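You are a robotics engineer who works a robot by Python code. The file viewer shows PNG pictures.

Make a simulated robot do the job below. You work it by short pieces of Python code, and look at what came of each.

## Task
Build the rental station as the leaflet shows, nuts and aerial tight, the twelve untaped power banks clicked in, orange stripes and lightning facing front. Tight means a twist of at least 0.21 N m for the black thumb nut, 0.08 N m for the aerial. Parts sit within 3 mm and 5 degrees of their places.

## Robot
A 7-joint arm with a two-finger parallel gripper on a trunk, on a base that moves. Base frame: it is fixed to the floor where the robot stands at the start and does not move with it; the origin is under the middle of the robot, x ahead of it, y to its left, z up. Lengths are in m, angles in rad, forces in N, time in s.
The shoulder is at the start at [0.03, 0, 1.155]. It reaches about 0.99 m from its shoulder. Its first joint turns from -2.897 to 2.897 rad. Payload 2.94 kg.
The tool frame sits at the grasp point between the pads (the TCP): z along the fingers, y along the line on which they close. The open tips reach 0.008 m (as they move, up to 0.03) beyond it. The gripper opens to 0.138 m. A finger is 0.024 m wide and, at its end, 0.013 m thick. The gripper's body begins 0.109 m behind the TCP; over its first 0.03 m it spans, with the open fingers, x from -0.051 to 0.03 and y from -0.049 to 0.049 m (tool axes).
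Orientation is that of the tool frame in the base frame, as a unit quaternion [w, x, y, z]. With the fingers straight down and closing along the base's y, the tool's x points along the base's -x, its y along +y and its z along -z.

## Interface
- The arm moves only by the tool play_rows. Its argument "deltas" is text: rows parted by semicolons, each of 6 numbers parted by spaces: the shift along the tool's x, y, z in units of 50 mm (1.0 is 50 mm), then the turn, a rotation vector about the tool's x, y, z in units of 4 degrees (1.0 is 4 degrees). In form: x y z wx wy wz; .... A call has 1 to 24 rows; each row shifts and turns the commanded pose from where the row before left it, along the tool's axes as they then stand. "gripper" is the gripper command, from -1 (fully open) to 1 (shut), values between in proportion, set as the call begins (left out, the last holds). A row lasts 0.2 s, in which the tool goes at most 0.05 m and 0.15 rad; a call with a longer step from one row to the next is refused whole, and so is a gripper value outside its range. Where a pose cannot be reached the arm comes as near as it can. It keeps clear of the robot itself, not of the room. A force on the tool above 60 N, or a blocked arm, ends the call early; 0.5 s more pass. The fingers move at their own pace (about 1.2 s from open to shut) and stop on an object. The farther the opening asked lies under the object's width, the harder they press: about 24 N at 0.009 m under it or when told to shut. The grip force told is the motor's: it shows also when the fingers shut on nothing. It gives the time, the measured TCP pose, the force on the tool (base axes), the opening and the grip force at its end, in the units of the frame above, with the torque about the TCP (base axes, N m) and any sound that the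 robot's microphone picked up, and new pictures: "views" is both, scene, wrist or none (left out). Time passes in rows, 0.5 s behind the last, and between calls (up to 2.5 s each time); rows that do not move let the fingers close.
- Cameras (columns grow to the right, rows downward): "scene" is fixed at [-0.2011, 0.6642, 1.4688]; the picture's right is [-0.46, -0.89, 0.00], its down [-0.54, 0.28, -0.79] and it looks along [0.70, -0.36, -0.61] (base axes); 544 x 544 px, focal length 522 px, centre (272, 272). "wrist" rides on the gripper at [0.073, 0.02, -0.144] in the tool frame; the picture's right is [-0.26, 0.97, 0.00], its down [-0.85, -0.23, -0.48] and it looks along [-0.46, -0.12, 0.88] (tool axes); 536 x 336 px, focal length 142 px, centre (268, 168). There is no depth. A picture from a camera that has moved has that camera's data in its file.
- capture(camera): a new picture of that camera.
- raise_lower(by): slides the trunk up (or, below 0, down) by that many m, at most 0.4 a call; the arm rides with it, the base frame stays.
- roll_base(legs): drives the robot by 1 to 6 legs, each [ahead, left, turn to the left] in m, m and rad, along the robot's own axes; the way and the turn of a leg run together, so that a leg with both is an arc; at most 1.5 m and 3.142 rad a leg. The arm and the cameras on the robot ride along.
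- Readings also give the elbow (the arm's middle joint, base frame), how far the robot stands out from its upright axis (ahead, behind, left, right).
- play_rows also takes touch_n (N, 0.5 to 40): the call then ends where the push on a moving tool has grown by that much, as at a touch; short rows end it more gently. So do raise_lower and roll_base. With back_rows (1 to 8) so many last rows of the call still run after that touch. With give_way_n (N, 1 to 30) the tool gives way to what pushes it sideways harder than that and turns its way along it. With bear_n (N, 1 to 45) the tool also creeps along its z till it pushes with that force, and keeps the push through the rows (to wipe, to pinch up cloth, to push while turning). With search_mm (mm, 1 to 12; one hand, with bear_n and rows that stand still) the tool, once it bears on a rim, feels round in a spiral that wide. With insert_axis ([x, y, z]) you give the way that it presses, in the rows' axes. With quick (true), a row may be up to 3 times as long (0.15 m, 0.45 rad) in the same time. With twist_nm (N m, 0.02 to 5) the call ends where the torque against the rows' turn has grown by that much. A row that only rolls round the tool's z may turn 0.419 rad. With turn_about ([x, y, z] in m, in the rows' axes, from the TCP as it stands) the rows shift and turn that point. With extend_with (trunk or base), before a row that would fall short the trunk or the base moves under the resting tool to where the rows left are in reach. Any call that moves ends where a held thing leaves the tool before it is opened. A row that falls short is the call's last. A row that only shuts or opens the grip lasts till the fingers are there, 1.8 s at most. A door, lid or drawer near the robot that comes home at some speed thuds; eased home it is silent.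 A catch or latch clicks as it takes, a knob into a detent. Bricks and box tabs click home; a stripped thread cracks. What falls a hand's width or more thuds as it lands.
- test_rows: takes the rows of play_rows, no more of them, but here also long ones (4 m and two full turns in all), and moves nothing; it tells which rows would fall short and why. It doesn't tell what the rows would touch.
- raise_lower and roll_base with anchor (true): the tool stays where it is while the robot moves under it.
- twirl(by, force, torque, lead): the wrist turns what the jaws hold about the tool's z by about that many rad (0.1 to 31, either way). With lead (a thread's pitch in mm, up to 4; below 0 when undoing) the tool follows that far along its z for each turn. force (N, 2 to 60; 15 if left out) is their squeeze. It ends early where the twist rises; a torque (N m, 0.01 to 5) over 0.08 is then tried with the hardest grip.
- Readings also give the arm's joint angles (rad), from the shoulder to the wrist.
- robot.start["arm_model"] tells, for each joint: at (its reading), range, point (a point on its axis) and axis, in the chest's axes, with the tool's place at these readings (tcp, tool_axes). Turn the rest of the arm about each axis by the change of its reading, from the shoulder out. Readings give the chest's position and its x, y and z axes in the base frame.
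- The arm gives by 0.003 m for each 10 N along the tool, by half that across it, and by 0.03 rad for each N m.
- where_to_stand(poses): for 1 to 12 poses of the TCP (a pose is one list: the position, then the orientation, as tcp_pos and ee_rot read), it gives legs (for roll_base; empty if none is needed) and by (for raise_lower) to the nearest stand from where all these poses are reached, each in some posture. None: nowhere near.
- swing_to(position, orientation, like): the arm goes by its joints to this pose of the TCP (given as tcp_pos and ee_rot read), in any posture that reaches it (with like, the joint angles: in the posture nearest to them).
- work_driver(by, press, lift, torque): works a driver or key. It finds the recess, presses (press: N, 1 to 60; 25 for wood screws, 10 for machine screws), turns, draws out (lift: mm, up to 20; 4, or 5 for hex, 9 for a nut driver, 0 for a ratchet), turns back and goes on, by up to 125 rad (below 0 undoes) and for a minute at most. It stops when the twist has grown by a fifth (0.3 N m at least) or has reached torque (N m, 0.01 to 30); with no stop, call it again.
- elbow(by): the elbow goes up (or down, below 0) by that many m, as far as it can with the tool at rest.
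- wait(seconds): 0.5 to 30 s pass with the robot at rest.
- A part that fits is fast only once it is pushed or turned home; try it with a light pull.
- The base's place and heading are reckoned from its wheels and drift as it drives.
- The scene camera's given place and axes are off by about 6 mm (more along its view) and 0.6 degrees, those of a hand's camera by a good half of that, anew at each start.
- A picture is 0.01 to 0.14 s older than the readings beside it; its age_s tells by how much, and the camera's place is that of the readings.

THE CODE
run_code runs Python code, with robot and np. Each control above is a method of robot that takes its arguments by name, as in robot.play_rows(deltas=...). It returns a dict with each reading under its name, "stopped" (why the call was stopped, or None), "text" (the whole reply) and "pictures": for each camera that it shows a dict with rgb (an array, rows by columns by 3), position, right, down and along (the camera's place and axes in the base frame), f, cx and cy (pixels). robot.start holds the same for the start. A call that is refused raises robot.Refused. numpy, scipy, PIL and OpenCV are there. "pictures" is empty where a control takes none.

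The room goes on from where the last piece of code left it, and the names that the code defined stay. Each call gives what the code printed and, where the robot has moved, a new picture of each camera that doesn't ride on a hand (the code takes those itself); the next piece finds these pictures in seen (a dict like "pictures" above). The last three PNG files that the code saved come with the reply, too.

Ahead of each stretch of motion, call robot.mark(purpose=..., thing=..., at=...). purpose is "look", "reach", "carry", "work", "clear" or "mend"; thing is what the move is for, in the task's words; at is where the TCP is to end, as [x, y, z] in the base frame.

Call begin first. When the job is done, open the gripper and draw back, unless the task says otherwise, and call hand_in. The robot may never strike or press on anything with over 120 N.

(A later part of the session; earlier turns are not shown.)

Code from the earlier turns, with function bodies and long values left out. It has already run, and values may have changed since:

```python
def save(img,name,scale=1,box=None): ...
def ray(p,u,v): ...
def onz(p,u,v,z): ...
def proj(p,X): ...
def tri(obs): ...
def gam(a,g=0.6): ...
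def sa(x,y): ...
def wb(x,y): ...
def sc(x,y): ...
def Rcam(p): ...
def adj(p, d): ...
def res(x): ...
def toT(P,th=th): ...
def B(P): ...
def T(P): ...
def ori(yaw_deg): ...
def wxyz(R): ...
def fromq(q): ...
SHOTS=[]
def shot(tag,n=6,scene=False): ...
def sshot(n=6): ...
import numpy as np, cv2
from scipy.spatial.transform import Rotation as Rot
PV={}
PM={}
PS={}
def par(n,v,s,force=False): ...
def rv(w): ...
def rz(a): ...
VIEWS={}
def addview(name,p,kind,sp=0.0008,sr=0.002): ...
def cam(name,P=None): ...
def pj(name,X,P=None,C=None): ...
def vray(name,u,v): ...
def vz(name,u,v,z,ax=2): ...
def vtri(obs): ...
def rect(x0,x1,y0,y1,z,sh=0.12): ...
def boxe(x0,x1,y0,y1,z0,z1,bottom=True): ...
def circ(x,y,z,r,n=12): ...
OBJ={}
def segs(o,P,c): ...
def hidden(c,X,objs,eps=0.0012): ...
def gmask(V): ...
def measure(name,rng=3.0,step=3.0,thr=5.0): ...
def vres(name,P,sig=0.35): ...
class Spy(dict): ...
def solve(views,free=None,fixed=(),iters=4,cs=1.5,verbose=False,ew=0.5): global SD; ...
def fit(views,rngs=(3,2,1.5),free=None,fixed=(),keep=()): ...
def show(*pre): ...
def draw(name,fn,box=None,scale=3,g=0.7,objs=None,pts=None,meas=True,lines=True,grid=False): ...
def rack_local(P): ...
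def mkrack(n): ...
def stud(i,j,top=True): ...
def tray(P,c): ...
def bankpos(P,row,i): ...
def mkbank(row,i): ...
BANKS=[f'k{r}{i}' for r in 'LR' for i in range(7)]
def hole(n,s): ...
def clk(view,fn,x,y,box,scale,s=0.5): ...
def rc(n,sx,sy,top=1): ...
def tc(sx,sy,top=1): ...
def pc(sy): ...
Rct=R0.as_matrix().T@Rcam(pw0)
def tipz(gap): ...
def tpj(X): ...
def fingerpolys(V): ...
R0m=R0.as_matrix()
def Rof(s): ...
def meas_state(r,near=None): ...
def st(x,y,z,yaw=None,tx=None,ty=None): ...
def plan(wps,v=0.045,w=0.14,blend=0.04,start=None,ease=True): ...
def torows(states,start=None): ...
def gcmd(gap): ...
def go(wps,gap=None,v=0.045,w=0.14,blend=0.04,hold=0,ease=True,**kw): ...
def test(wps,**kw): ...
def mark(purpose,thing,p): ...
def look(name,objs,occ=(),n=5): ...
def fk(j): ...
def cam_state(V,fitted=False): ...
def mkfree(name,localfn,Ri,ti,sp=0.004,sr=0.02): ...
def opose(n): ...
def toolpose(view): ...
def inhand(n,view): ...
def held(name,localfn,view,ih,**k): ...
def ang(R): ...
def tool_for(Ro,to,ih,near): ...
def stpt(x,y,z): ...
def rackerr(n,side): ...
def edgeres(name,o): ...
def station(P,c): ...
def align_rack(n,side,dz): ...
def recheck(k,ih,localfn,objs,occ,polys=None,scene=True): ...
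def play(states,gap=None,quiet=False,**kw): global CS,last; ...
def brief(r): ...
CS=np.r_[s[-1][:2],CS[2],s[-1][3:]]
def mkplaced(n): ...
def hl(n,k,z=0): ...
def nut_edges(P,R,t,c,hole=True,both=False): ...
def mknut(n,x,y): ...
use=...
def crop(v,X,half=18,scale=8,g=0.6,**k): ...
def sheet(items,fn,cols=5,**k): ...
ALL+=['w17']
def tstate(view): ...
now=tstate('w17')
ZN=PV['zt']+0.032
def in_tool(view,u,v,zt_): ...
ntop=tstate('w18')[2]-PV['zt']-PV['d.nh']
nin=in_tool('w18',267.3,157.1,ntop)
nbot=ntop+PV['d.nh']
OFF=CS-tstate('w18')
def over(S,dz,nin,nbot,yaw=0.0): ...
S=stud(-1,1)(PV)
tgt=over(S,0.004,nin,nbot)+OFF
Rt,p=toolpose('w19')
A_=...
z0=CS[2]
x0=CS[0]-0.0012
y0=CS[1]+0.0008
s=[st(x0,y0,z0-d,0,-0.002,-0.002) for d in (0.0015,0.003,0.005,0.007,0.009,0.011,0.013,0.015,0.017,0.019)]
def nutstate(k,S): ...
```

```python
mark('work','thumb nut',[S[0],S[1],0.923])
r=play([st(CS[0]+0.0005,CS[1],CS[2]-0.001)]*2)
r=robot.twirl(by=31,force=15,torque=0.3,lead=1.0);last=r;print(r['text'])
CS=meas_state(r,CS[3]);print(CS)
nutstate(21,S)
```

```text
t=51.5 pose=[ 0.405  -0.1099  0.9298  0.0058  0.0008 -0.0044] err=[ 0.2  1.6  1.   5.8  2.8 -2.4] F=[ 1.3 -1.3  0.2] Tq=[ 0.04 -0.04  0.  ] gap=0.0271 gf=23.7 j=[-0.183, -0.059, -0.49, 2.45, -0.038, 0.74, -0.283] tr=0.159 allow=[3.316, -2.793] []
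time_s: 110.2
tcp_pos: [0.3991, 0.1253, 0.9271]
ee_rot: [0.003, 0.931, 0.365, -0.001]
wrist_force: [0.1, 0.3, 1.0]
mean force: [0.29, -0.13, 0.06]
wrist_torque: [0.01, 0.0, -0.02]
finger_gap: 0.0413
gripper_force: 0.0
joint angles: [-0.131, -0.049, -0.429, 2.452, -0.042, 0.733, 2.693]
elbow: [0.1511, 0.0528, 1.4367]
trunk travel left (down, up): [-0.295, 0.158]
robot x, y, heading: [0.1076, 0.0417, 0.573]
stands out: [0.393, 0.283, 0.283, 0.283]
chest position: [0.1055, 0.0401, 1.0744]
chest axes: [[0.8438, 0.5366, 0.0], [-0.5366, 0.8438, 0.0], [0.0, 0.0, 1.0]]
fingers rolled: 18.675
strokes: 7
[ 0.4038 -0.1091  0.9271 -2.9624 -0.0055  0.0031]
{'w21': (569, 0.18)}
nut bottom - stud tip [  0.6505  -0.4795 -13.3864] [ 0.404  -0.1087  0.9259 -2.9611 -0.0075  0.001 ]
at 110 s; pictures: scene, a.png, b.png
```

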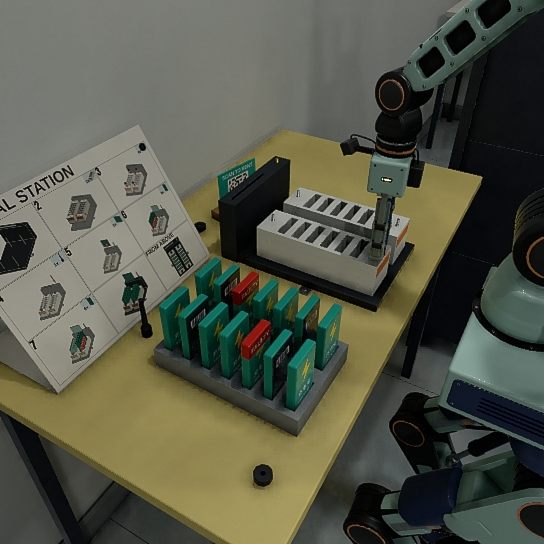

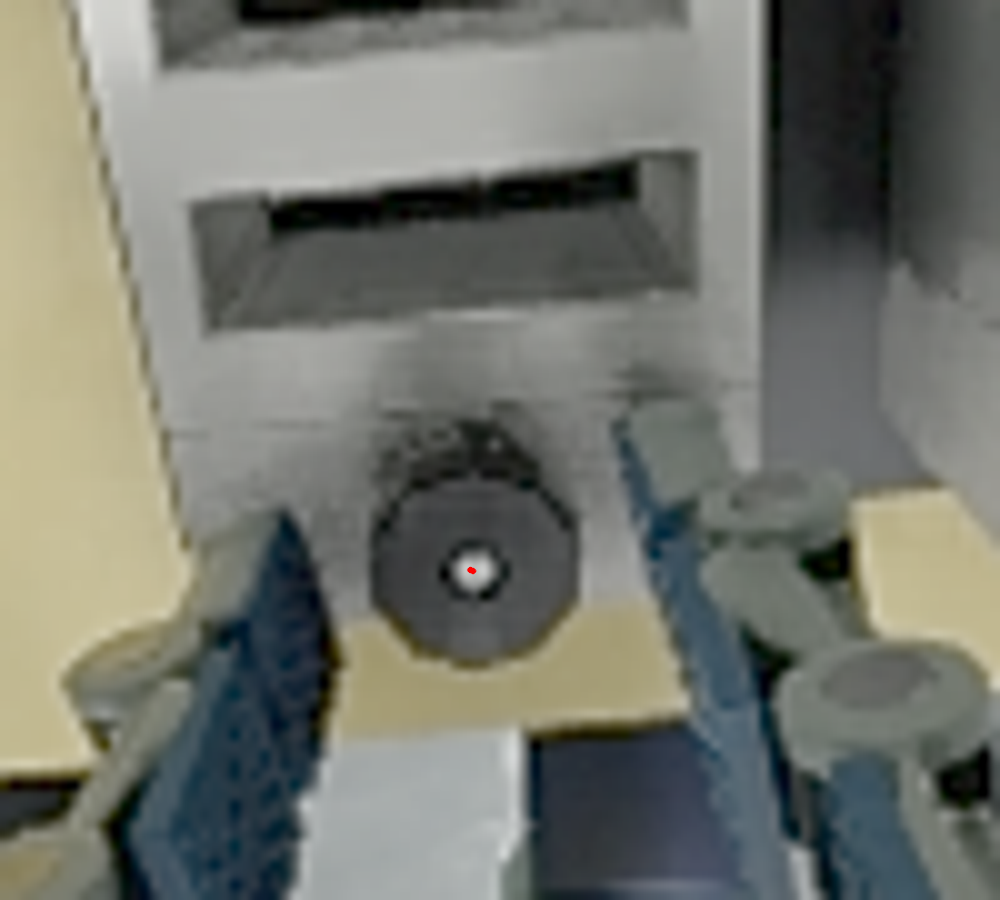

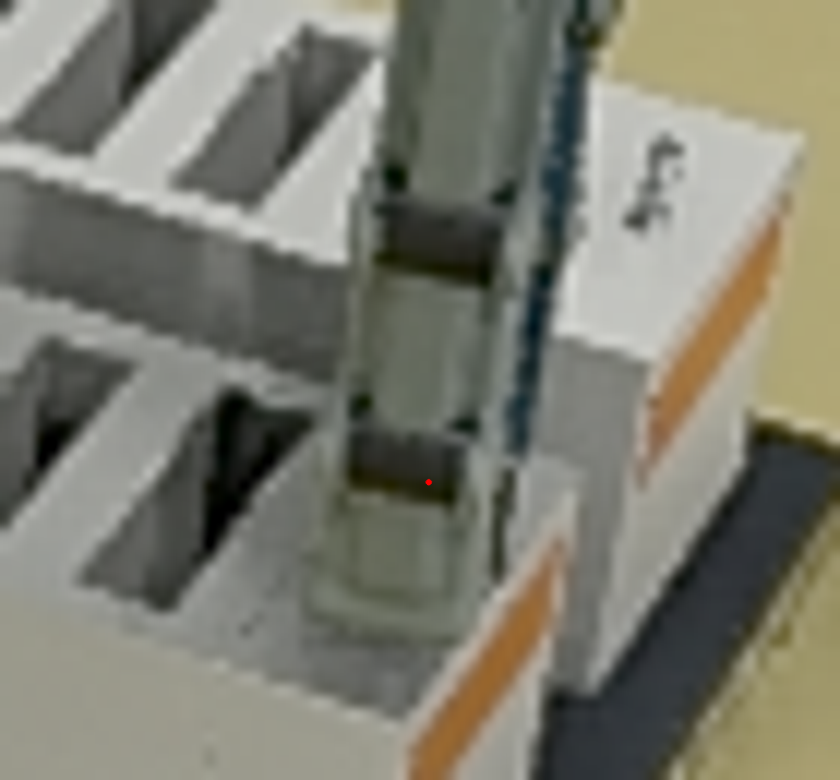

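```python
print(r['stopped'])
def tw(by=31,force=15,torque=0.3,lead=1.0):
    global last,CS
    r=robot.twirl(by=by,force=force,torque=torque,lead=lead);last=r;CS=meas_state(r,CS[3])
    j7=r['joint angles'][6];brief(r);return r
r=tw();print(r['stopped'])
```

```text
None
t=150.5 pose=[ 0.4051 -0.1098  0.9257  0.0937 -0.017  -0.0021] err=[0. 0. 0. 0. 0. 0.] F=[ 1.   0.6 -0.2] Tq=[-0.01 -0.   -0.03] gap=0.0392 gf=0.1 j=[-0.023, -0.045, -0.316, 2.456, -0.045, 0.723, -0.358] tr=0.158 allow=None ['mean force: [0.17, 0.41, 0.2]', 'fingers rolled: 7.4', 'strokes: 5', 'stopped: the twist at the wrist rose to the torque asked for']
the twist at the wrist rose to the torque asked for
at 151 s; pictures: scene
```

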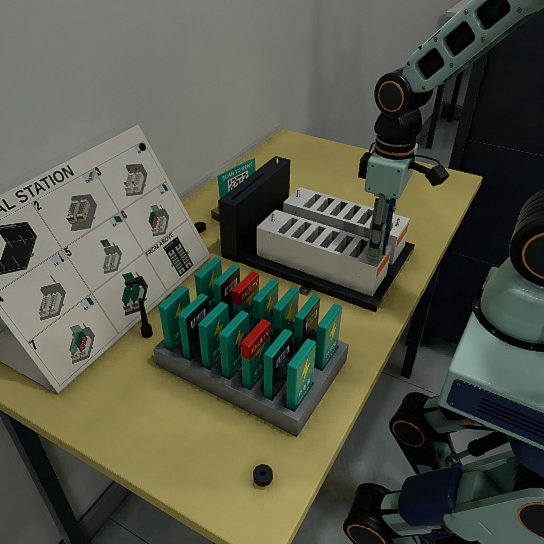

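```python
nutstate(22,S)
def mknutz(n,S,z):
    par(n+'.x',S[0],0.0003,True);par(n+'.y',S[1],0.0003,True);par(n+'.z',z,0.005,True)
    def f(P,c):
        t=np.array([P[n+'.x'],P[n+'.y'],P[n+'.z']]);cl=c-t;a0=np.arctan2(cl[1],cl[0]);e=[]
        for a in a0+np.radians(np.linspace(125,235,9)):
            m=0.0133*np.array([np.cos(a),np.sin(a),0]);tt=np.array([-np.sin(a),np.cos(a),0])*1e-4;e.append((m-tt,m+tt))
        return np.eye(3),t,e,[]
    OBJ[n]=f
zr=PV['zt']+PV['d.hp']+PV['d.H']+PV['rL.z'];print(zr)
cir=lambda z,r:[[S[0]+r*np.cos(a),S[1]+r*np.sin(a),z] for a in np.arange(24)*np.pi/12]
draw('w22','a.png',(240,130,295,180),18,0.45,meas=False,lines=False,pts=cir(zr+0.015,0.0135)+[S])
draw('w21','c.png',(240,130,295,180),18,0.45,meas=False,lines=False,pts=cir(zr+0.015,0.0135)+[S])
```

```text
{'w22': (445, 0.18)}
nut bottom - stud tip [  0.1222  -0.171  -14.4086] [ 0.4052 -0.1094  0.9249  0.0944 -0.0172 -0.0001]
0.8910003853106461
at 151 s; pictures: b.png, a.png, c.png
```

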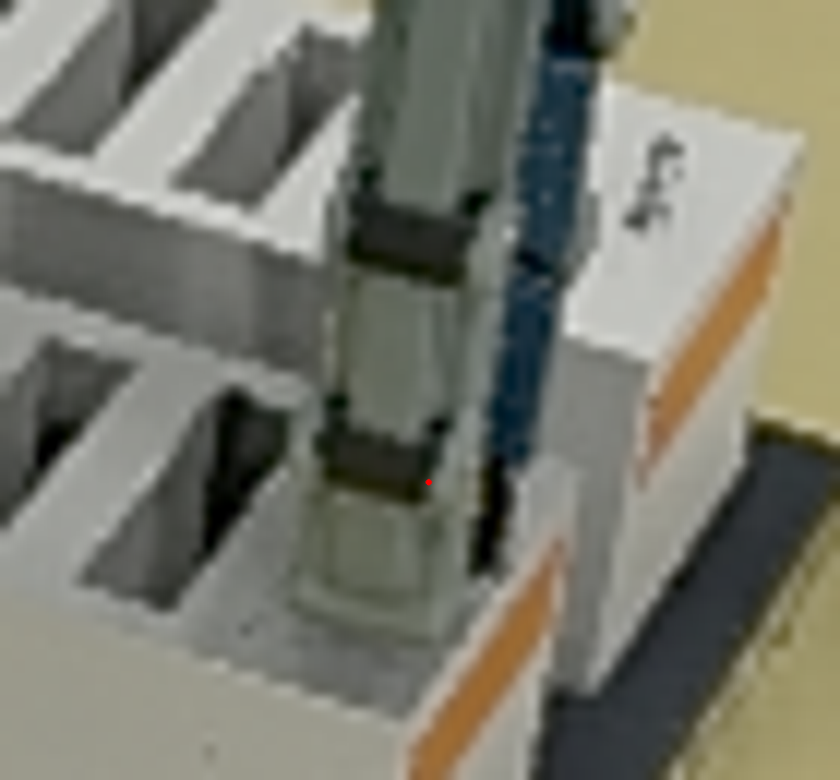

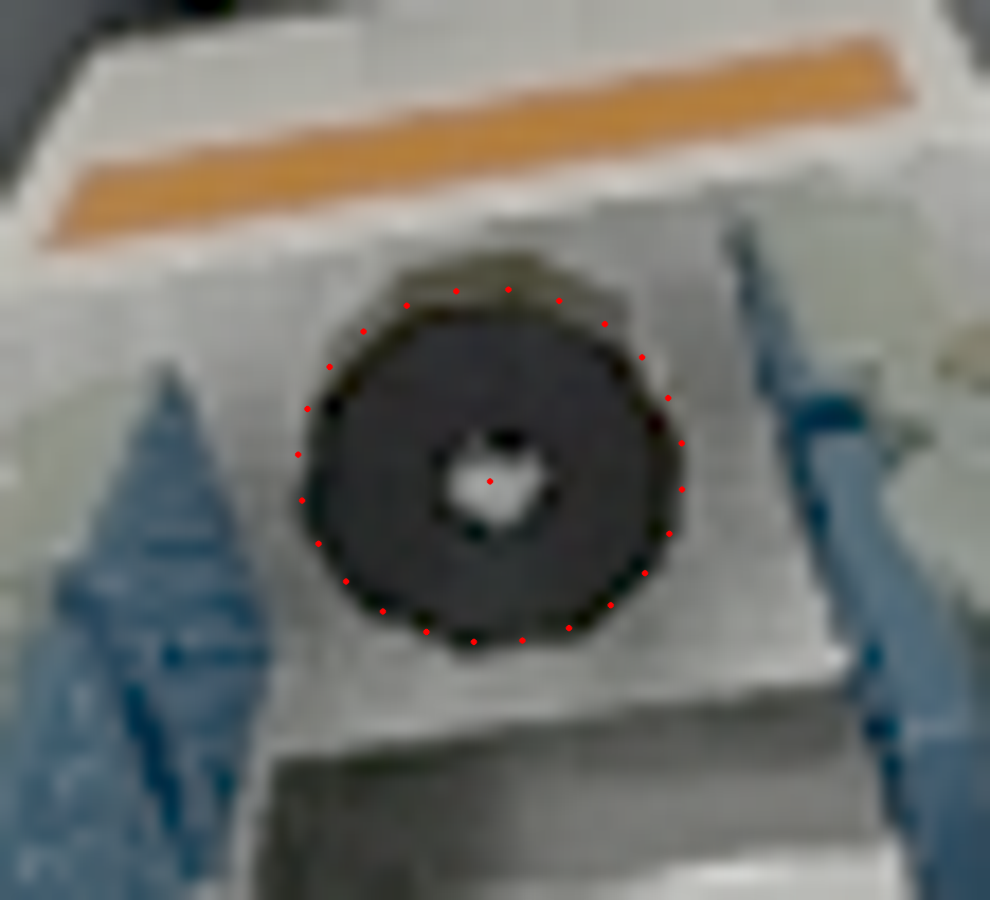

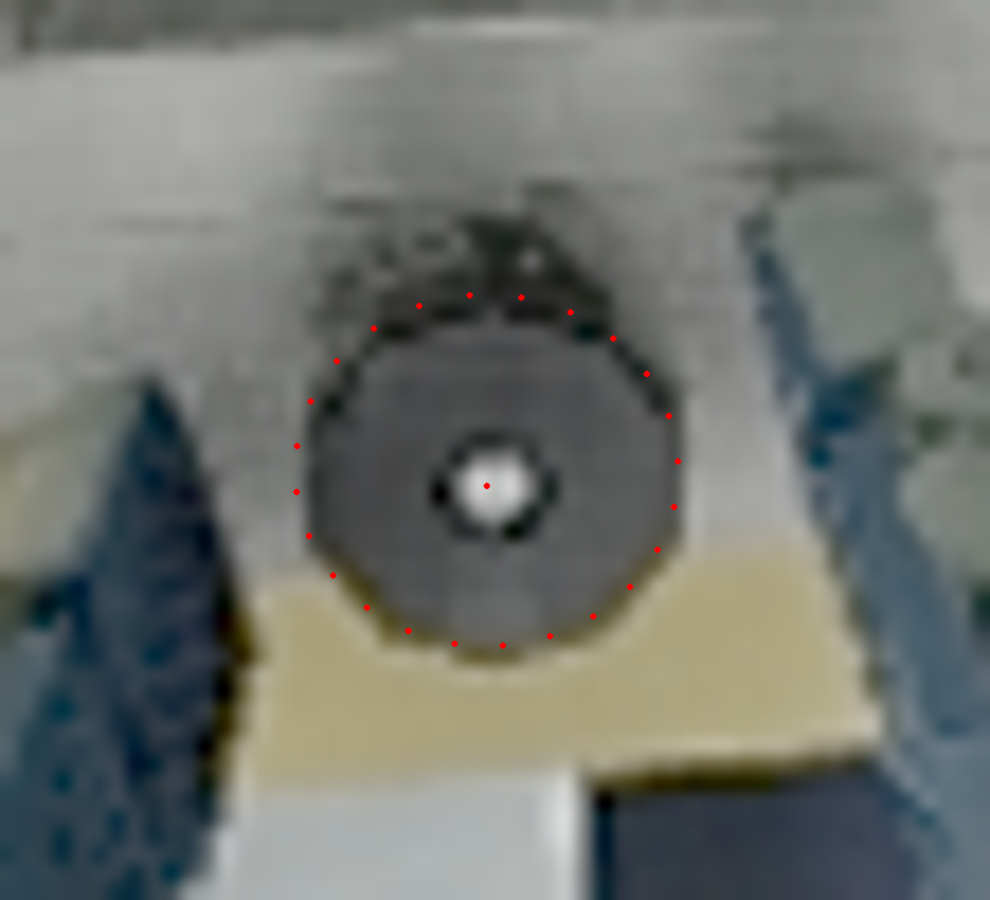

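```python
mark('clear','thumb nut',[CS[0],CS[1],0.98])
r=go([st(CS[0],CS[1],0.955,0.05,0,0)],gap=0.044)
mark('reach','thumb nut',[PV['n1.x'],PV['n1.y'],ZN])
r=go([st(0.405,-0.05,0.995,0,0,0),st(PV['n1.x'],0.30,0.99,0,0,0),st(PV['n1.x'],PV['n1.y'],0.94,0,0,0),st(PV['n1.x'],PV['n1.y'],0.868,0,0,0)],blend=0.04)
PV['d.nr']=PM['d.nr']=0.0133;PS['d.nr']=0.0003
look('w23',['tray','n1']+BANKS,occ=['station','rL','rR']);fit(['w23'],rngs=(2.5,1.5),free=['w23.','n1']);show('w23','n1');print(tstate('w23'))
draw('w23','a.png',None,3,meas=False)
addview('s23',sshot(),'s');u=pj('s23',S);draw('s23','b.png',(int(u[0])-25,int(u[1])-20,int(u[0])+25,int(u[1])+25),18,0.6,lines=False,pts=[S,[S[0],S[1],zr]])
u=pj('s0',opose('n1')[1]);draw('s0','c.png',(int(u[0])-25,int(u[1])-20,int(u[0])+25,int(u[1])+25),18,0.45,lines=False,meas=False,pts=[opose('n1')[1],opose('n1')[1]-[0,0,0.015]])
```

```text
t=151.3 pose=[ 0.4053 -0.1101  0.9549  0.0495  0.      0.    ] err=[ 0.2 -0.2 -0.1 -0.5  0.   0. ] F=[-0.   0.5 -0.8] Tq=[ 0.02 -0.01 -0.04] gap=0.0444 gf=0.1 j=[-0.017, -0.108, -0.314, 2.409, -0.045, 0.836, -0.319] tr=0.158 allow=[3.142, -2.793] []
t=154.6 pose=[0.381  0.343  0.8661 0.0014 0.0006 0.0019] err=[-1.8 -0.8 -1.9  1.4  0.6  1.9] F=[-0.5  0.2 -0.4] Tq=[0.01 0.01 0.02] gap=0.0444 gf=0.1 j=[-0.667, 0.478, 0.386, 1.99, -0.264, 0.723, 1.211] tr=0.158 allow=[2.793, -4.887] []
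{'w23': (368, 0.25)}
n1.x=383.3(0.5) n1.y=344.5(0.6) w23.0=0.2(0.3) w23.1=0.2(0.4) w23.2=-0.0(0.4) w23.3=0.2(1.4) w23.4=0.6(1.4) w23.5=-1.9(1.1)
[ 0.3827  0.3438  0.8665 -0.0013  0.0013  0.0019]
at 155 s; pictures: scene, a.png, b.png, c.png
```

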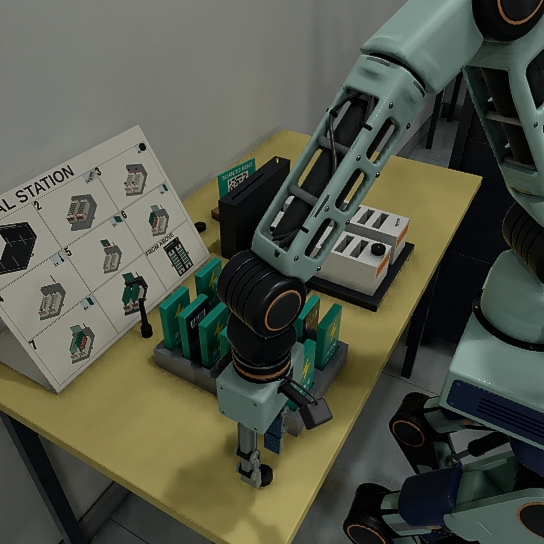

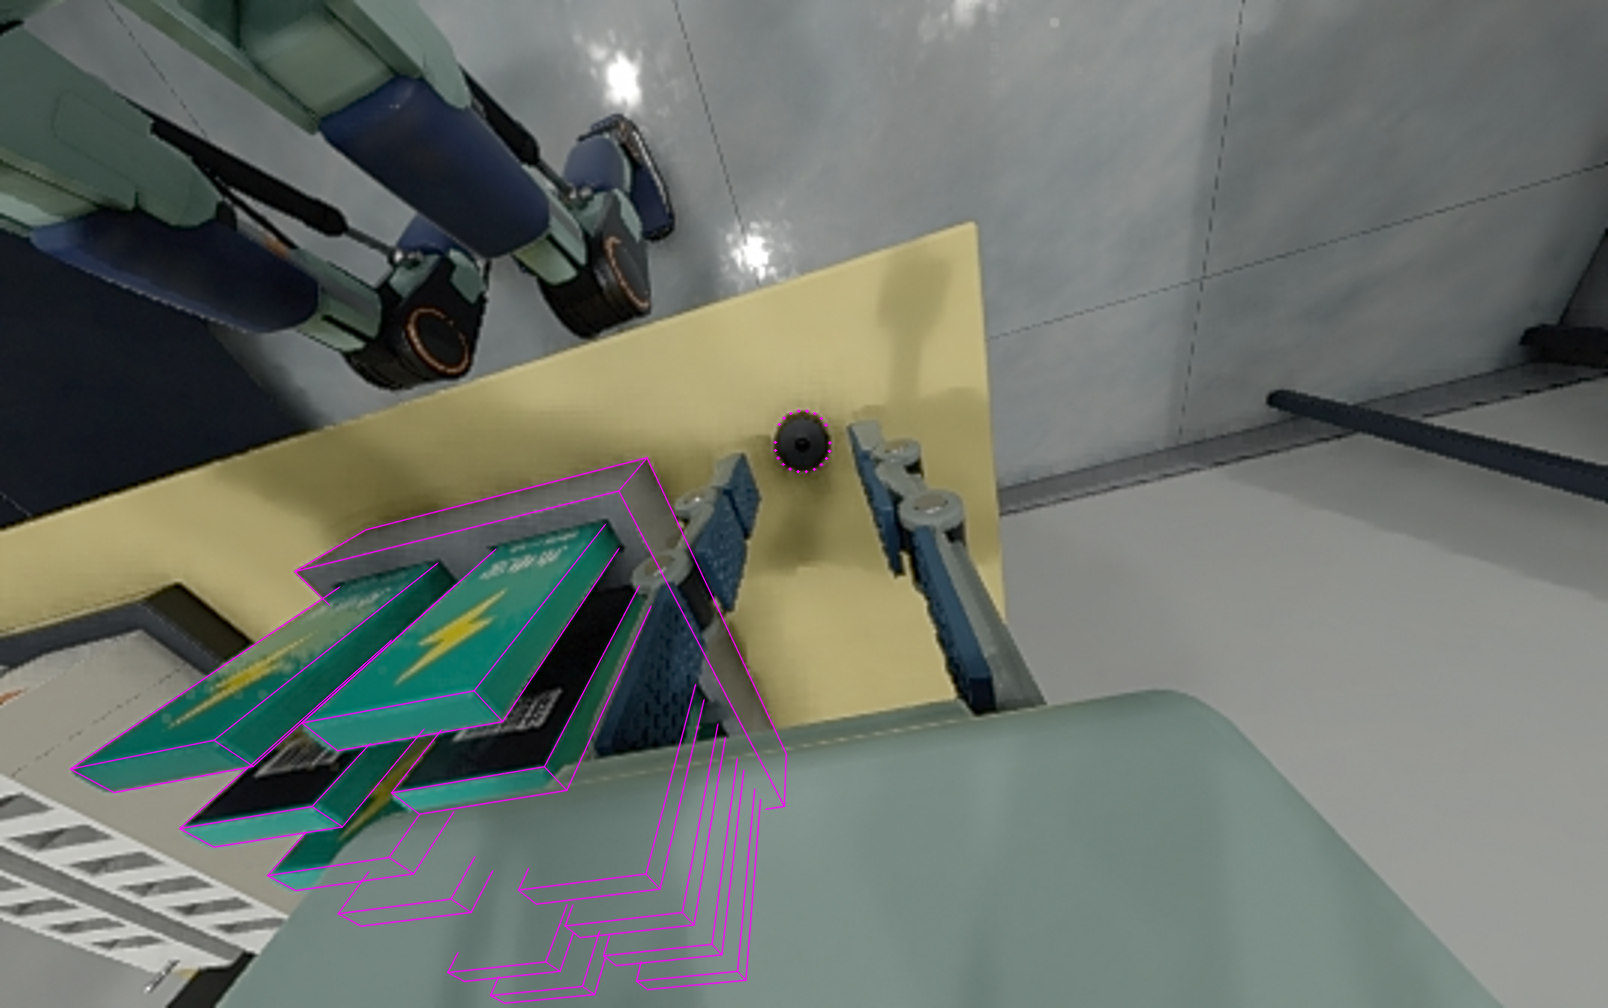

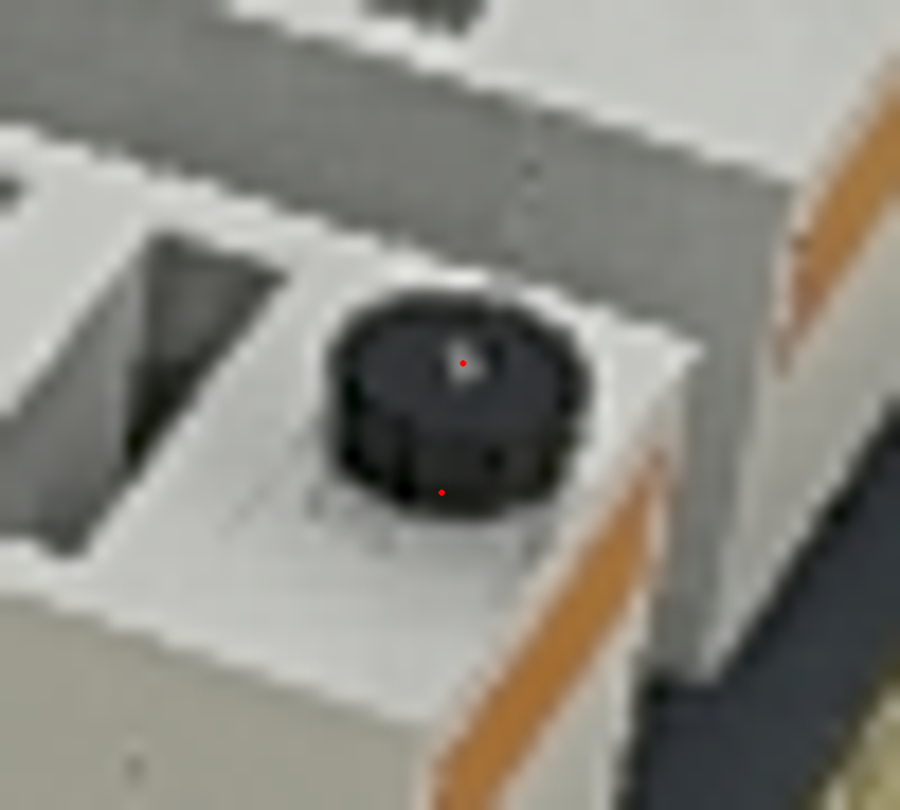

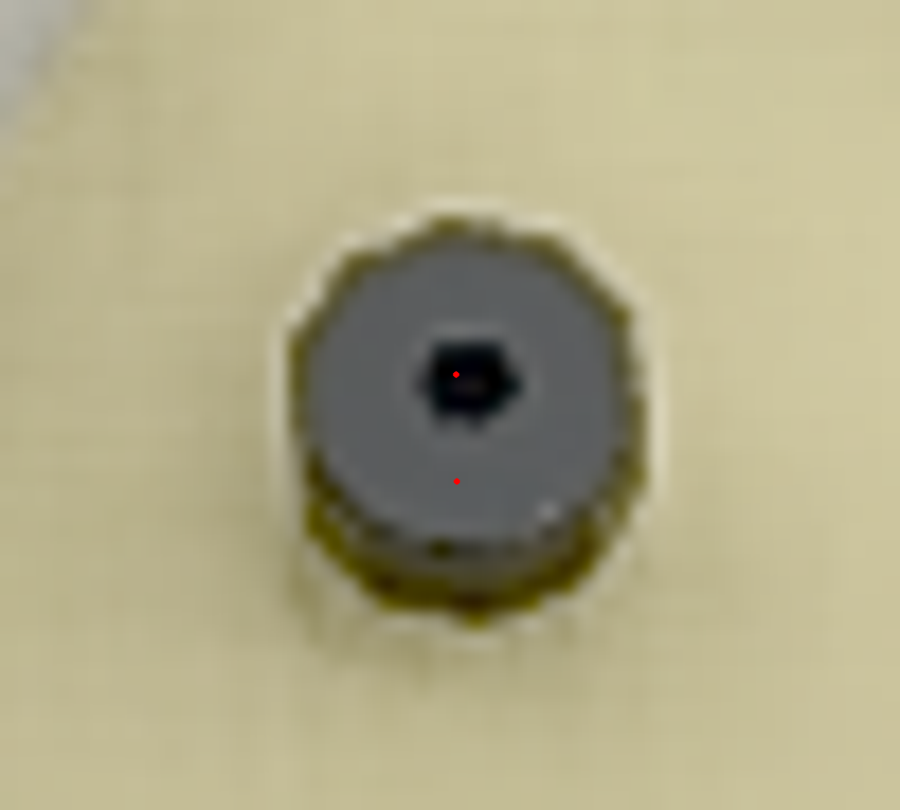

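```python
par('d.nb',0.011,0.003)
PS['d.nr']=0.001
def nut_edges(P,R,t,c,hole=True,both=False):
    cl=(c-t)@R;r=P['d.nr'];h=P['d.nb'];e=[];a0=np.arctan2(cl[1],cl[0]);dist=np.hypot(cl[0],cl[1])
    for k in range(20):
        a=a0+(k+0.5)*2*np.pi/20;near=np.cos(a-a0)>0.15
        m=np.array([r*np.cos(a),r*np.sin(a),-h if near else 0]);tt=np.array([-np.sin(a),np.cos(a),0])*1e-4;e.append((m-tt,m+tt))
    return e
par('pFL.x',S[0],0.0003);par('pFL.y',S[1],0.0003);par('pFL.z',0.907,0.003)
def mkpn(n):
    def f(P,c):
        R=np.eye(3);t=np.array([P[n+'.x'],P[n+'.y'],P[n+'.z']]);return R,t,nut_edges(P,R,t,c),[]
    OBJ[n]=f
mkpn('pFL');VIEWS['s23']['objs']=['pFL']
ALL+=['w23','s23','w22','w21']
fit(ALL,rngs=(1.5,1.5));show('he','zt','st.','d.n','n1','n2','n3','n4','pFL','rL','d.hs')
print('rack top',PV['zt']+PV['d.hp']+PV['d.H']+PV['rL.z'])
sheet([(v,opose(n)[1]) for n,vs in use.items() for v in vs][:17]+[('w23',opose('n1')[1]),('s23',opose('pFL')[1]),('w17',opose('n2')[1])],'a.png',meas=False)
```

```text
{'s0': (1580, 0.12), 'w0': (770, 0.13), 'w1': (1029, 0.13), 'w2': (1291, 0.16), 'w3': (368, 0.14), 'w4': (572, 0.11), 's4': (230, 0.1), 'w5': (823, 0.13), 's5': (201, 0.1), 'w6': (776, 0.13), 's6': (196, 0.09), 'w7': (817, 0.14), 's7': (201, 0.1), 'w8': (639, 0.18), 'w9': (466, 0.11), 'w10': (572, 0.11), 's10': (205, 0.14), 'w11': (562, 0.12), 's11': (201, 0.11), 'w12': (611, 0.11), 's12': (207, 0.12), 'w15': (630, 0.12), 's15': (205, 0.12), 'w16': (728, 0.14), 's16': (197, 0.1), 'w17': (375, 0.09), 'w23': (369, 0.23), 's23': (20, 0.07), 'w22': (445, 0.15), 'w21': (567, 0.15)}
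he0=0.7(0.3) he1=2.0(0.6) he2=0.5(0.9) he3=-1.5(0.6) he4=0.8(0.8) he5=-0.5(1.1) zt=802.4(1.0) st.x=517.8(0.2) st.y=-164.0(0.2) st.a=10.0(1.3) d.hs=105.2(0.2) d.nr=13.3(0.1) d.nh=15.4(0.3) d.nq=3.0(0.0) n1.x=382.1(0.6) n1.y=344.6(0.5) n2.x=465.3(0.3) n2.y=39.8(0.3) n3.x=607.7(0.4) n3.y=15.1(0.4) n4.x=820.7(0.6) n4.y=-106.4(0.6) rL.x=518.1(0.2) rL.y=-108.5(0.2) rL.a=4.1(1.9) rL.z=1.1(0.2) d.nb=10.3(0.5) pFL.x=404.3(0.3) pFL.y=-109.1(0.3) pFL.z=907.3(1.1)
rack top 0.8914019271706344
at 155 s; pictures: a.png
```

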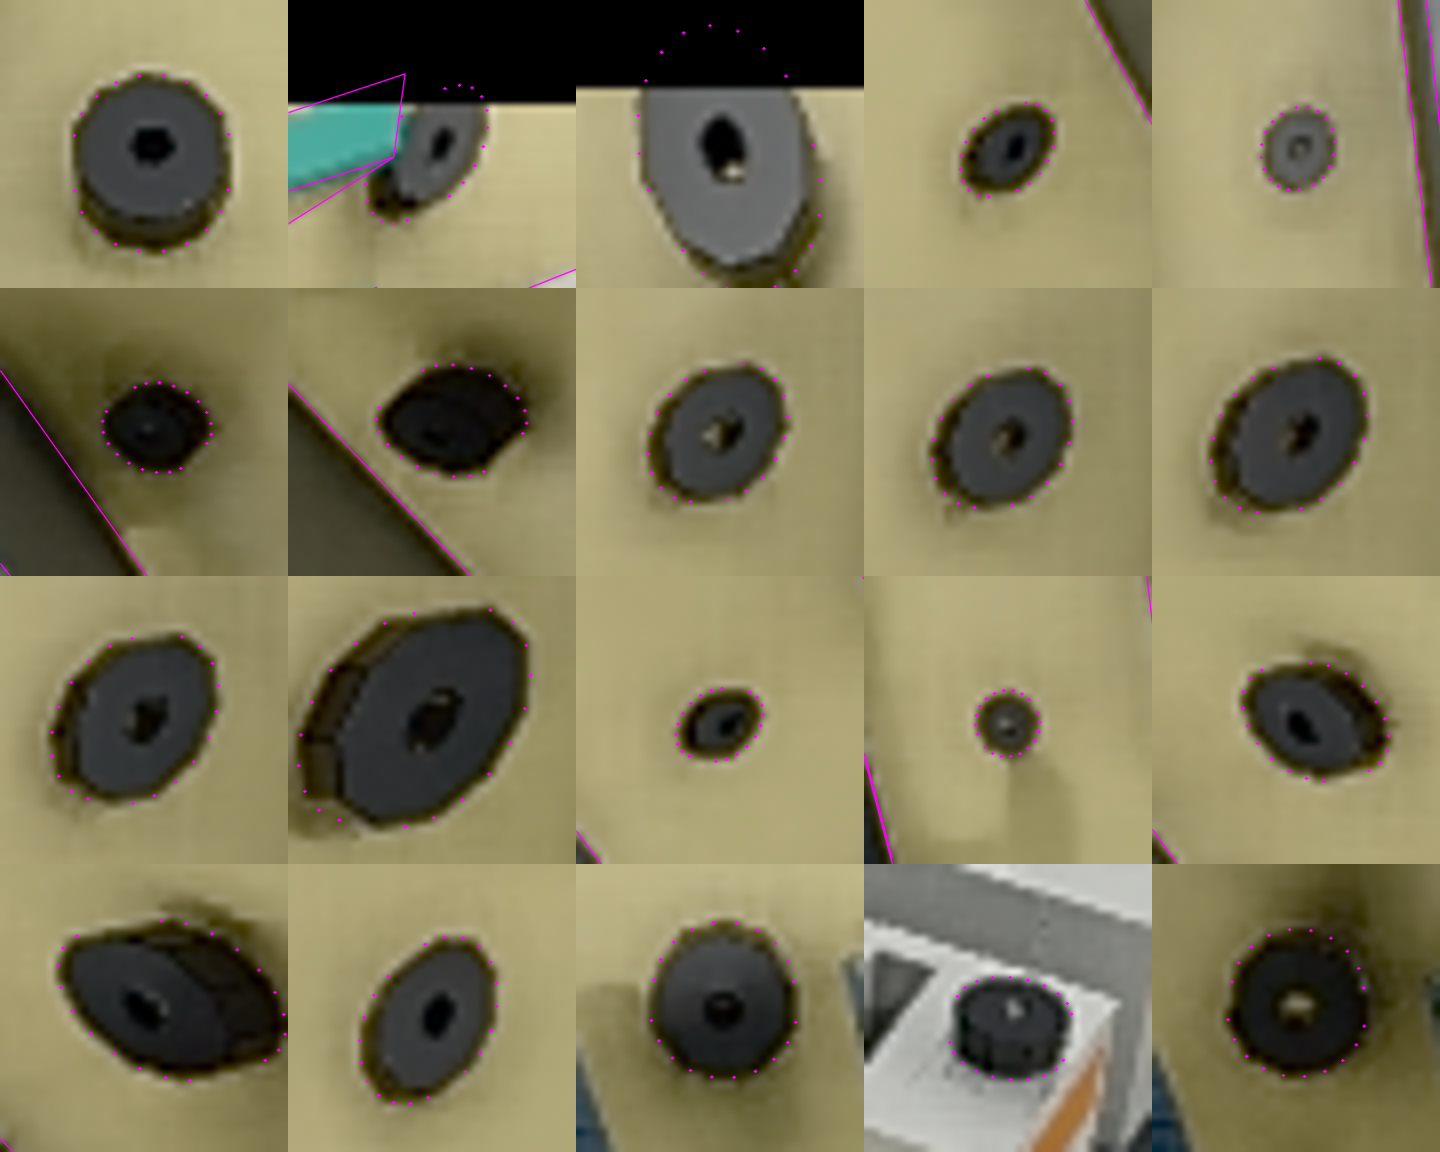

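```python
AX=np.array([0.0006,0.0007,0.0])
def pick_nut(n,view,k,objs,occ):
    global nin,nbot,OFF
    OFF=CS-tstate(view);OFF[3:]=0
    t=st(PV[n+'.x'],PV[n+'.y'],ZN,None,0,0);t[:2]-=(Rof(t)@AX)[:2];t+=OFF
    go([t],v=0.03);play([CS],gap=0.0)
    look(f'w{k}',objs,occ=occ);fit([f'w{k}'],rngs=(2,1.5),free=[f'w{k}.']);print(tstate(f'w{k}'))
    Rt,p=toolpose(f'w{k}');nin=Rt.T@(opose(n)[1]-p);print('nut in hand',nin);nin[1]=AX[1];nbot=nin[2]+PV['d.nh']
    OFF=CS-tstate(f'w{k}');OFF[3:]=0
def nut_hole(view):
    # centre of the held nut from its far rim
    Rt,p=toolpose(view);c0=p+Rt@nin
    for a,v_ in zip('xy',c0[:2]): par('hn.'+a,v_,0.002,True)
    par('hn.z',c0[2],0.0002,True)
    def f(P,c):
        t=np.array([P['hn.x'],P['hn.y'],P['hn.z']]);cl=Rt.T@(c-t);e=[]
        for a in np.radians(np.r_[np.linspace(-45,45,7),np.linspace(140,220,7)]):
            m=np.array([P['d.nr']*np.cos(a),P['d.nr']*np.sin(a),P['d.nb'] if np.cos(a)>0 else 0]);tt=np.array([-np.sin(a),np.cos(a),0])*1e-4;e.append((m-tt,m+tt))
        return Rt,t,e,[]
    OBJ['hn']=f;V=VIEWS[view];sv=(V['objs'],V['gap'],V['meas'],V['occ']);V['objs']=['hn'];V['gap']=None;V['occ']=[]
    fit([view],rngs=(2,1.5),free=['hn.']);draw(view,'c.png',(240,130,295,180),14,0.45)
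    V['objs'],V['gap'],V['meas'],V['occ']=sv
    return Rt.T@(opose('hn')[1]-p)
pick_nut('n1','w23',24,['tray']+BANKS,['station','rL','rR'])
S=stud(-1,-1)(PV);tgt=over(S,0.004,nin,nbot)+OFF;print(S,tgt)
mark('carry','thumb nut',tgt)
r=go([st(CS[0],CS[1],0.995,0,0,0),st(0.405,0.02,0.995,0,0,0),st(tgt[0],tgt[1],0.968,0,0,0),tgt],blend=0.045)
def hover_nut(k,S):
    global nin
    look(f'w{k}',['station','rL','rR','tray'],occ=BANKS);fit([f'w{k}'],rngs=(2.5,1.5),free=[f'w{k}.']);print(tstate(f'w{k}'))
    q=nut_hole(f'w{k}');print('nut in hand',q,nin)
    Rt,p=toolpose(f'w{k}');e=p+Rt@np.r_[nin[:2],nbot]-S;print('nut axis - stud',e*1000);return e,q
e,q=hover_nut(25,S)
```

```text
t=155.3 pose=[ 0.3827  0.342   0.835  -0.0005  0.      0.    ] err=[-0.3 -1.9 -1.  -0.5  0.   0. ] F=[ 0.2 -0.7  0.2] Tq=[ 0.03 -0.02 -0.01] gap=0.0444 gf=0.1 j=[-0.691, 0.543, 0.353, 2.002, -0.298, 0.648, 1.237] tr=0.158 allow=[2.793, -4.887] []
t=156.1 pose=[ 0.3829  0.3421  0.8347 -0.0005  0.      0.    ] err=[-0.1 -1.7 -1.3 -0.5  0.   0. ] F=[ 0.1 -0.2  0.1] Tq=[-0.01 -0.02 -0.04] gap=0.028 gf=23.7 j=[-0.691, 0.545, 0.353, 2.002, -0.3, 0.646, 1.237] tr=0.158 allow=[2.793, -4.887] ['mean force: [0.24, -0.26, -0.12]']
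{'w24': (378, 0.15)}
[ 0.3843  0.3427  0.8333 -0.0023 -0.001   0.0002]
nut in hand [0.0022 0.0019 0.0155]
[ 0.4053 -0.2211  0.9075] [ 0.4062 -0.2206  0.9452  0.      0.      0.    ]
t=160.1 pose=[ 0.4034 -0.2244  0.9452 -0.0005  0.      0.    ] err=[-2.8 -3.8 -0.  -0.5  0.   0. ] F=[-0.1  0.3 -0.2] Tq=[ 0.   -0.01  0.  ] gap=0.028 gf=23.8 j=[0.173, 0.058, -0.489, 2.274, 0.037, 0.819, -0.688] tr=0.158 allow=[3.665, -2.269] []
{'w25': (458, 0.13)}
[ 0.4033 -0.2235  0.9452 -0.0002  0.0005  0.003 ]
{'w25': (14, 0.2)}
nut in hand [0.002  0.0008 0.0155] [0.0022 0.0007 0.0155]
nut axis - stud [-4.3329 -1.7219  6.7445]
at 160 s; pictures: scene, c.png
```

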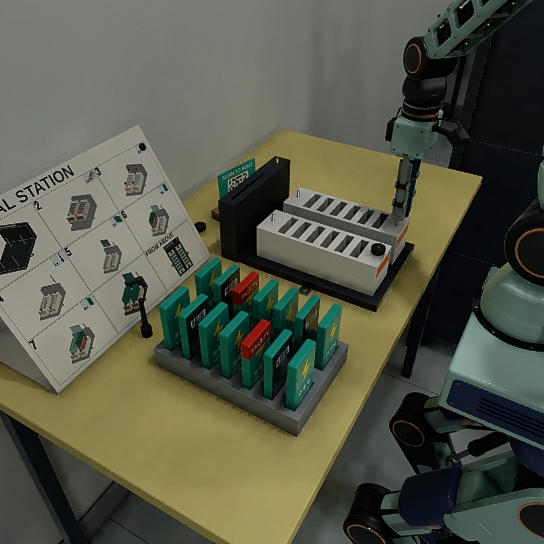

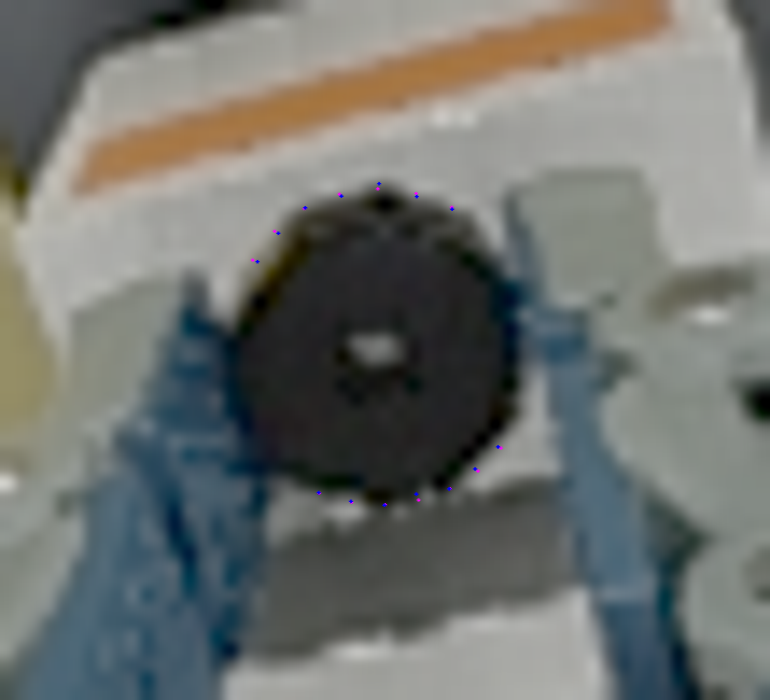

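```python
def nut_err(k,S):
    look(f'w{k}',['station','rL','rR','tray'],occ=BANKS);fit([f'w{k}'],rngs=(2.5,1.5),free=[f'w{k}.'])
    Rt,p=toolpose(f'w{k}');e=p+Rt@np.r_[nin[:2],nbot]-S;print('nut bottom - stud tip',e*1000,tstate(f'w{k}'));return e
nin[0]=(nin[0]+q[0])/2
r=go([st(CS[0]-e[0],CS[1]-e[1],CS[2]-e[2]+0.002)],hold=1)
e=nut_err(26,S)
def nut_down(e):
    z0=CS[2]-e[2];x0=CS[0]-e[0];y0=CS[1]-e[1]
    s=[st(x0,y0,z0-d) for d in (-0.001,0.001,0.003,0.006,0.009,0.011,0.012,0.013,0.014)]
    return play(s,touch_n=4)
if np.hypot(*e[:2])<0.0015:
    r=nut_down(e);e=nut_err(27,S)
```

```text
t=160.8 pose=[ 0.4089 -0.2205  0.9411  0.0014 -0.0014  0.0025] err=[-1.7 -1.6  0.6  1.4 -1.4  2.5] F=[-0.1 -0.   0.1] Tq=[0.02 0.01 0.02] gap=0.028 gf=24.3 j=[0.168, 0.079, -0.48, 2.271, 0.049, 0.805, -0.682] tr=0.158 allow=[3.665, -2.269] []
{'w26': (473, 0.14)}
nut bottom - stud tip [1.9458 0.8994 1.6063] [ 0.4095 -0.2209  0.94    0.0004  0.0008  0.0023]
at 161 s; pictures: scene
```

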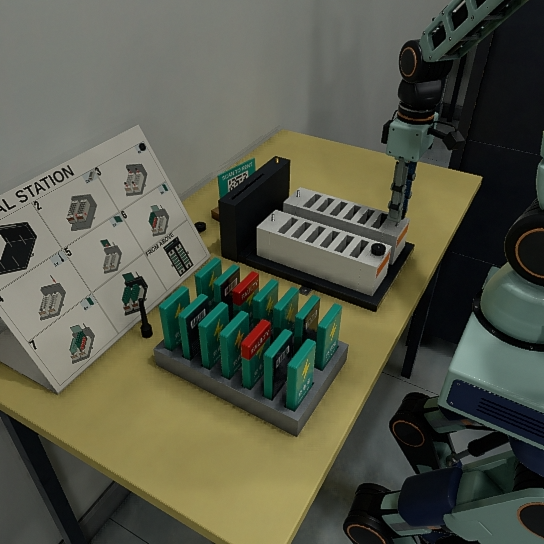

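```python
e2=e.copy();e2[:2]*=0.85
r=nut_down(e2);e=nut_err(27,S)
```

```text
t=162.1 pose=[ 0.4073 -0.2224  0.9388 -0.0024  0.0011  0.0038] err=[-1.6 -2.7  0.  -2.4  1.1  3.8] F=[ 0.1 -0.3  0.1] Tq=[-0.03 -0.01  0.02] gap=0.028 gf=23.6 j=[0.169, 0.079, -0.482, 2.276, 0.051, 0.798, -0.686] tr=0.158 allow=[3.665, -2.269] ["stopped in row 4: the force on the tool changed by as much as was asked; the commanded pose now lies on the row's line, as far along as the tool got"]
{'w27': (469, 0.14)}
nut bottom - stud tip [ 0.3904  0.4972 -0.0634] [ 0.4079 -0.2213  0.9384 -0.0002  0.0004  0.0022]
at 162 s; pictures: scene
```

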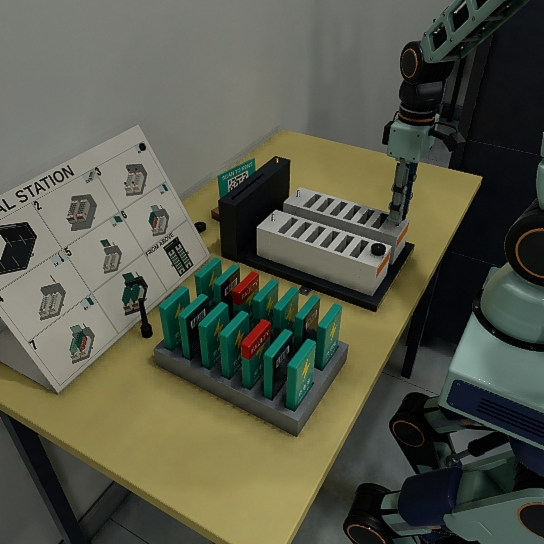

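```python
r=play([st(CS[0]-0.0004,CS[1]-0.0004,CS[2])])
OFF=CS-meas_state(r,CS[3])
r=play([CS]*4,bear_n=6,search_mm=2)
e=nut_err(28,S)
```

```text
t=162.3 pose=[ 0.4073 -0.2224  0.9388 -0.0024  0.0011  0.0038] err=[-1.2 -2.3  0.  -2.4  1.1  3.8] F=[ 0.1 -0.9  1.2] Tq=[-0.03  0.02  0.  ] gap=0.028 gf=24.2 j=[0.169, 0.079, -0.482, 2.276, 0.051, 0.798, -0.686] tr=0.158 allow=[3.665, -2.269] []
t=165.4 pose=[ 0.4079 -0.2219  0.9294 -0.0024 -0.0014  0.0025] err=[0. 0. 0. 0. 0. 0.] F=[ 0.  -0.5  0.2] Tq=[0.01 0.01 0.01] gap=0.028 gf=23.8 j=[0.176, 0.103, -0.48, 2.288, 0.066, 0.763, -0.703] tr=0.158 allow=[4.712, -2.269] ['mean force: [0.66, -0.66, 2.93]', 'the tool went since the first touch: [0.0005, -0.0007, -0.0103]', 'stopped in row 4: it sank and bears again, or is held from two sides; the commanded pose is now the measured one']
{'w28': (461, 0.12)}
nut bottom - stud tip [  0.2204  -0.3574 -10.3828] [ 0.4077 -0.2221  0.9281 -0.0003 -0.0024  0.0008]
at 165 s; pictures: scene
```

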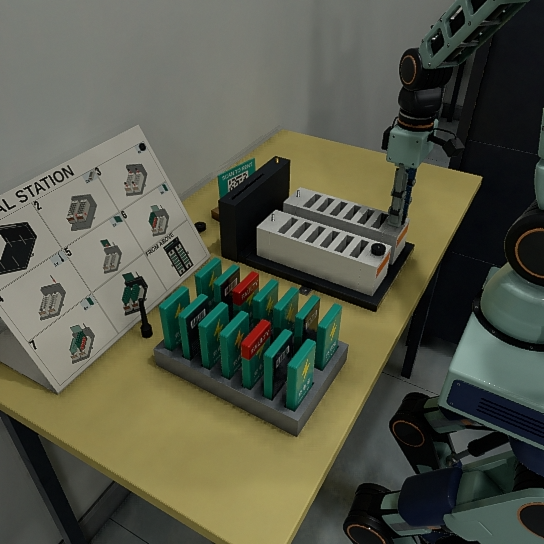

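```python
def tighten(torque=0.3,lead=1.0,force=15,n=3):
    tot=0
    for i in range(n):
        r=tw(31,force,torque,lead);tot+=r['fingers rolled']
        if r['stopped']: break
    print('total roll',tot,r['stopped']);return r
mark('work','thumb nut',[S[0],S[1],0.924])
d=Rof(CS)@np.array([nin[0]-AX[0],0,0])
r=play([CS,CS,st(CS[0]+d[0],CS[1]+d[1],CS[2])],gap=0.035)
r=tighten()
e=nut_err(29,S)
cir=lambda S,z,r:[[S[0]+r*np.cos(a),S[1]+r*np.sin(a),z] for a in np.arange(24)*np.pi/12]
draw('w29','a.png',(240,130,295,180),16,0.45,meas=False,lines=False,pts=cir(S,0.9072,0.0135)+[S])
```

```text
t=166.5 pose=[ 0.4059 -0.222   0.9291  0.0014 -0.0019  0.0006] err=[-0.4 -0.1 -0.3  3.8 -0.6 -1.9] F=[-0.3  0.5  1.1] Tq=[-0.01  0.01  0.  ] gap=0.0357 gf=0.0 j=[0.176, 0.099, -0.48, 2.292, 0.063, 0.761, -0.703] tr=0.158 allow=[4.712, -2.269] []
t=226.3 pose=[ 0.407  -0.2231  0.9273  1.9053 -0.0007 -0.0056] err=[0. 0. 0. 0. 0. 0.] F=[ 0.6  0.2 -0.2] Tq=[ 0.02 -0.    0.01] gap=0.0419 gf=0.2 j=[-0.648, 0.59, -1.548, 2.297, 0.742, 0.974, 3.007] tr=0.158 allow=None ['mean force: [-0.06, -0.05, -0.06]', 'fingers rolled: 20.071', 'strokes: 7']
t=258.6 pose=[ 0.4062 -0.2224  0.9252  3.1411  0.0085 -0.0066] err=[0. 0. 0. 0. 0. 0.] F=[-0.4  0.7  0.9] Tq=[ 0.01 -0.01  0.01] gap=0.0427 gf=0.0 j=[-0.454, 0.236, -1.192, 2.293, 0.321, 0.787, 2.18] tr=0.158 allow=None ['mean force: [0.03, -0.02, 0.03]', 'fingers rolled: 5.655', 'strokes: 4', 'stopped: the twist at the wrist rose to the torque asked for']
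total roll 25.726000000000003 the twist at the wrist rose to the torque asked for
{'w29': (633, 0.14)}
nut bottom - stud tip [  2.9975  -0.2599 -13.8789] [ 0.4061 -0.2209  0.9246  3.142   0.0076 -0.0049]
at 259 s; pictures: scene, a.png
```

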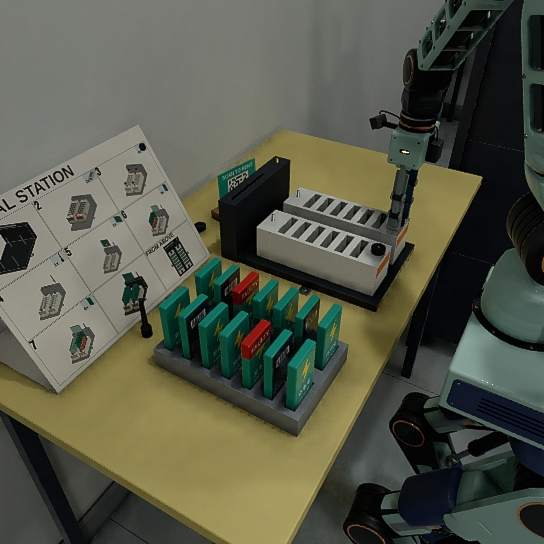

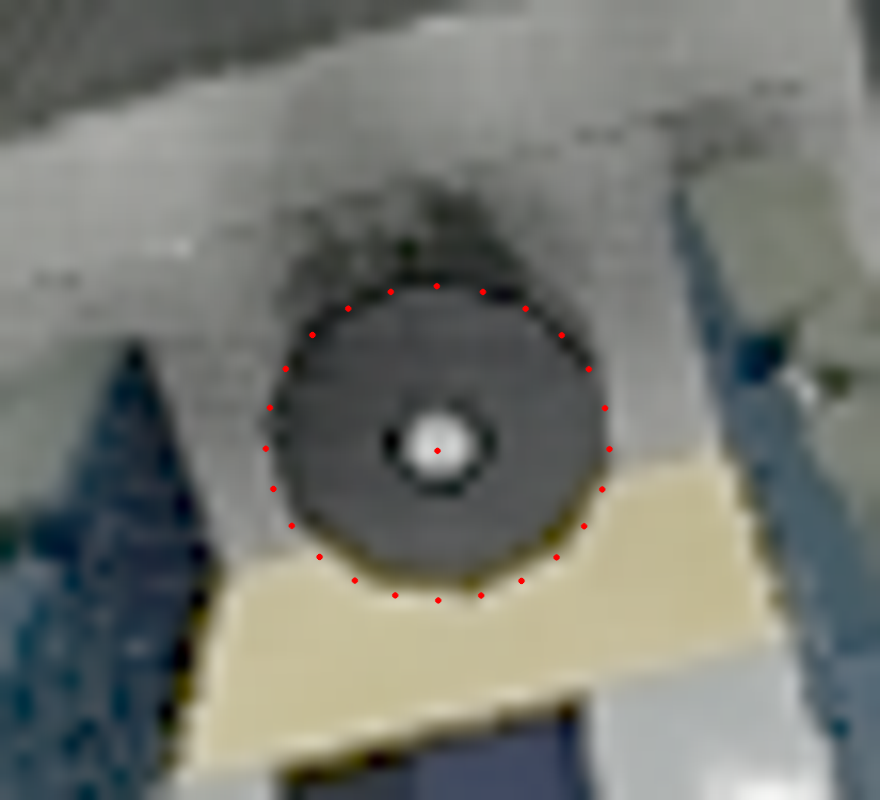

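```python
CS[3]-=2*np.pi
mark('clear','thumb nut',[CS[0],CS[1],0.96])
wp=[st(CS[0],CS[1],0.962,CS[3]+0.25,0,0),st(PV['n3.x'],PV['n3.y'],0.962,-0.5,0,0),st(PV['n3.x'],PV['n3.y'],0.868,0,0,0)]
test(wp,blend=0.02,w=0.148)
sts=plan(wp,blend=0.02,w=0.148);print(len(sts))
mark('reach','thumb nut',[PV['n3.x'],PV['n3.y'],ZN])
r=play(sts,gap=0.044)
look('w30',['station','rL','tray','n3'],occ=BANKS+['rR']);fit(['w30'],rngs=(2.5,1.5),free=['w30.']);show('w30','n3');print(tstate('w30'))
draw('w30','a.png',None,3,meas=False)
```

```text
23 every row is in reach
23
t=263.6 pose=[ 0.6071  0.013   0.8677  0.0014 -0.0016  0.0088] err=[-0.5 -2.1 -0.3  1.4 -1.6  8.8] F=[ 0.7  0.2 -0.4] Tq=[-0.02 -0.01  0.02] gap=0.0442 gf=0.1 j=[-0.367, 0.539, -0.358, 1.876, 0.258, 0.777, -0.136] tr=0.158 allow=[3.84, -4.014] []
{'w30': (492, 0.18)}
n3.x=607.7(0.0) n3.y=15.1(0.0) w30.0=-0.0(0.2) w30.1=-0.4(0.1) w30.2=-0.1(0.1) w30.3=-0.7(0.6) w30.4=2.8(0.8) w30.5=-0.7(0.7)
[ 0.6073  0.0134  0.8661  0.0009 -0.0029  0.0108]
at 264 s; pictures: scene, a.png
```

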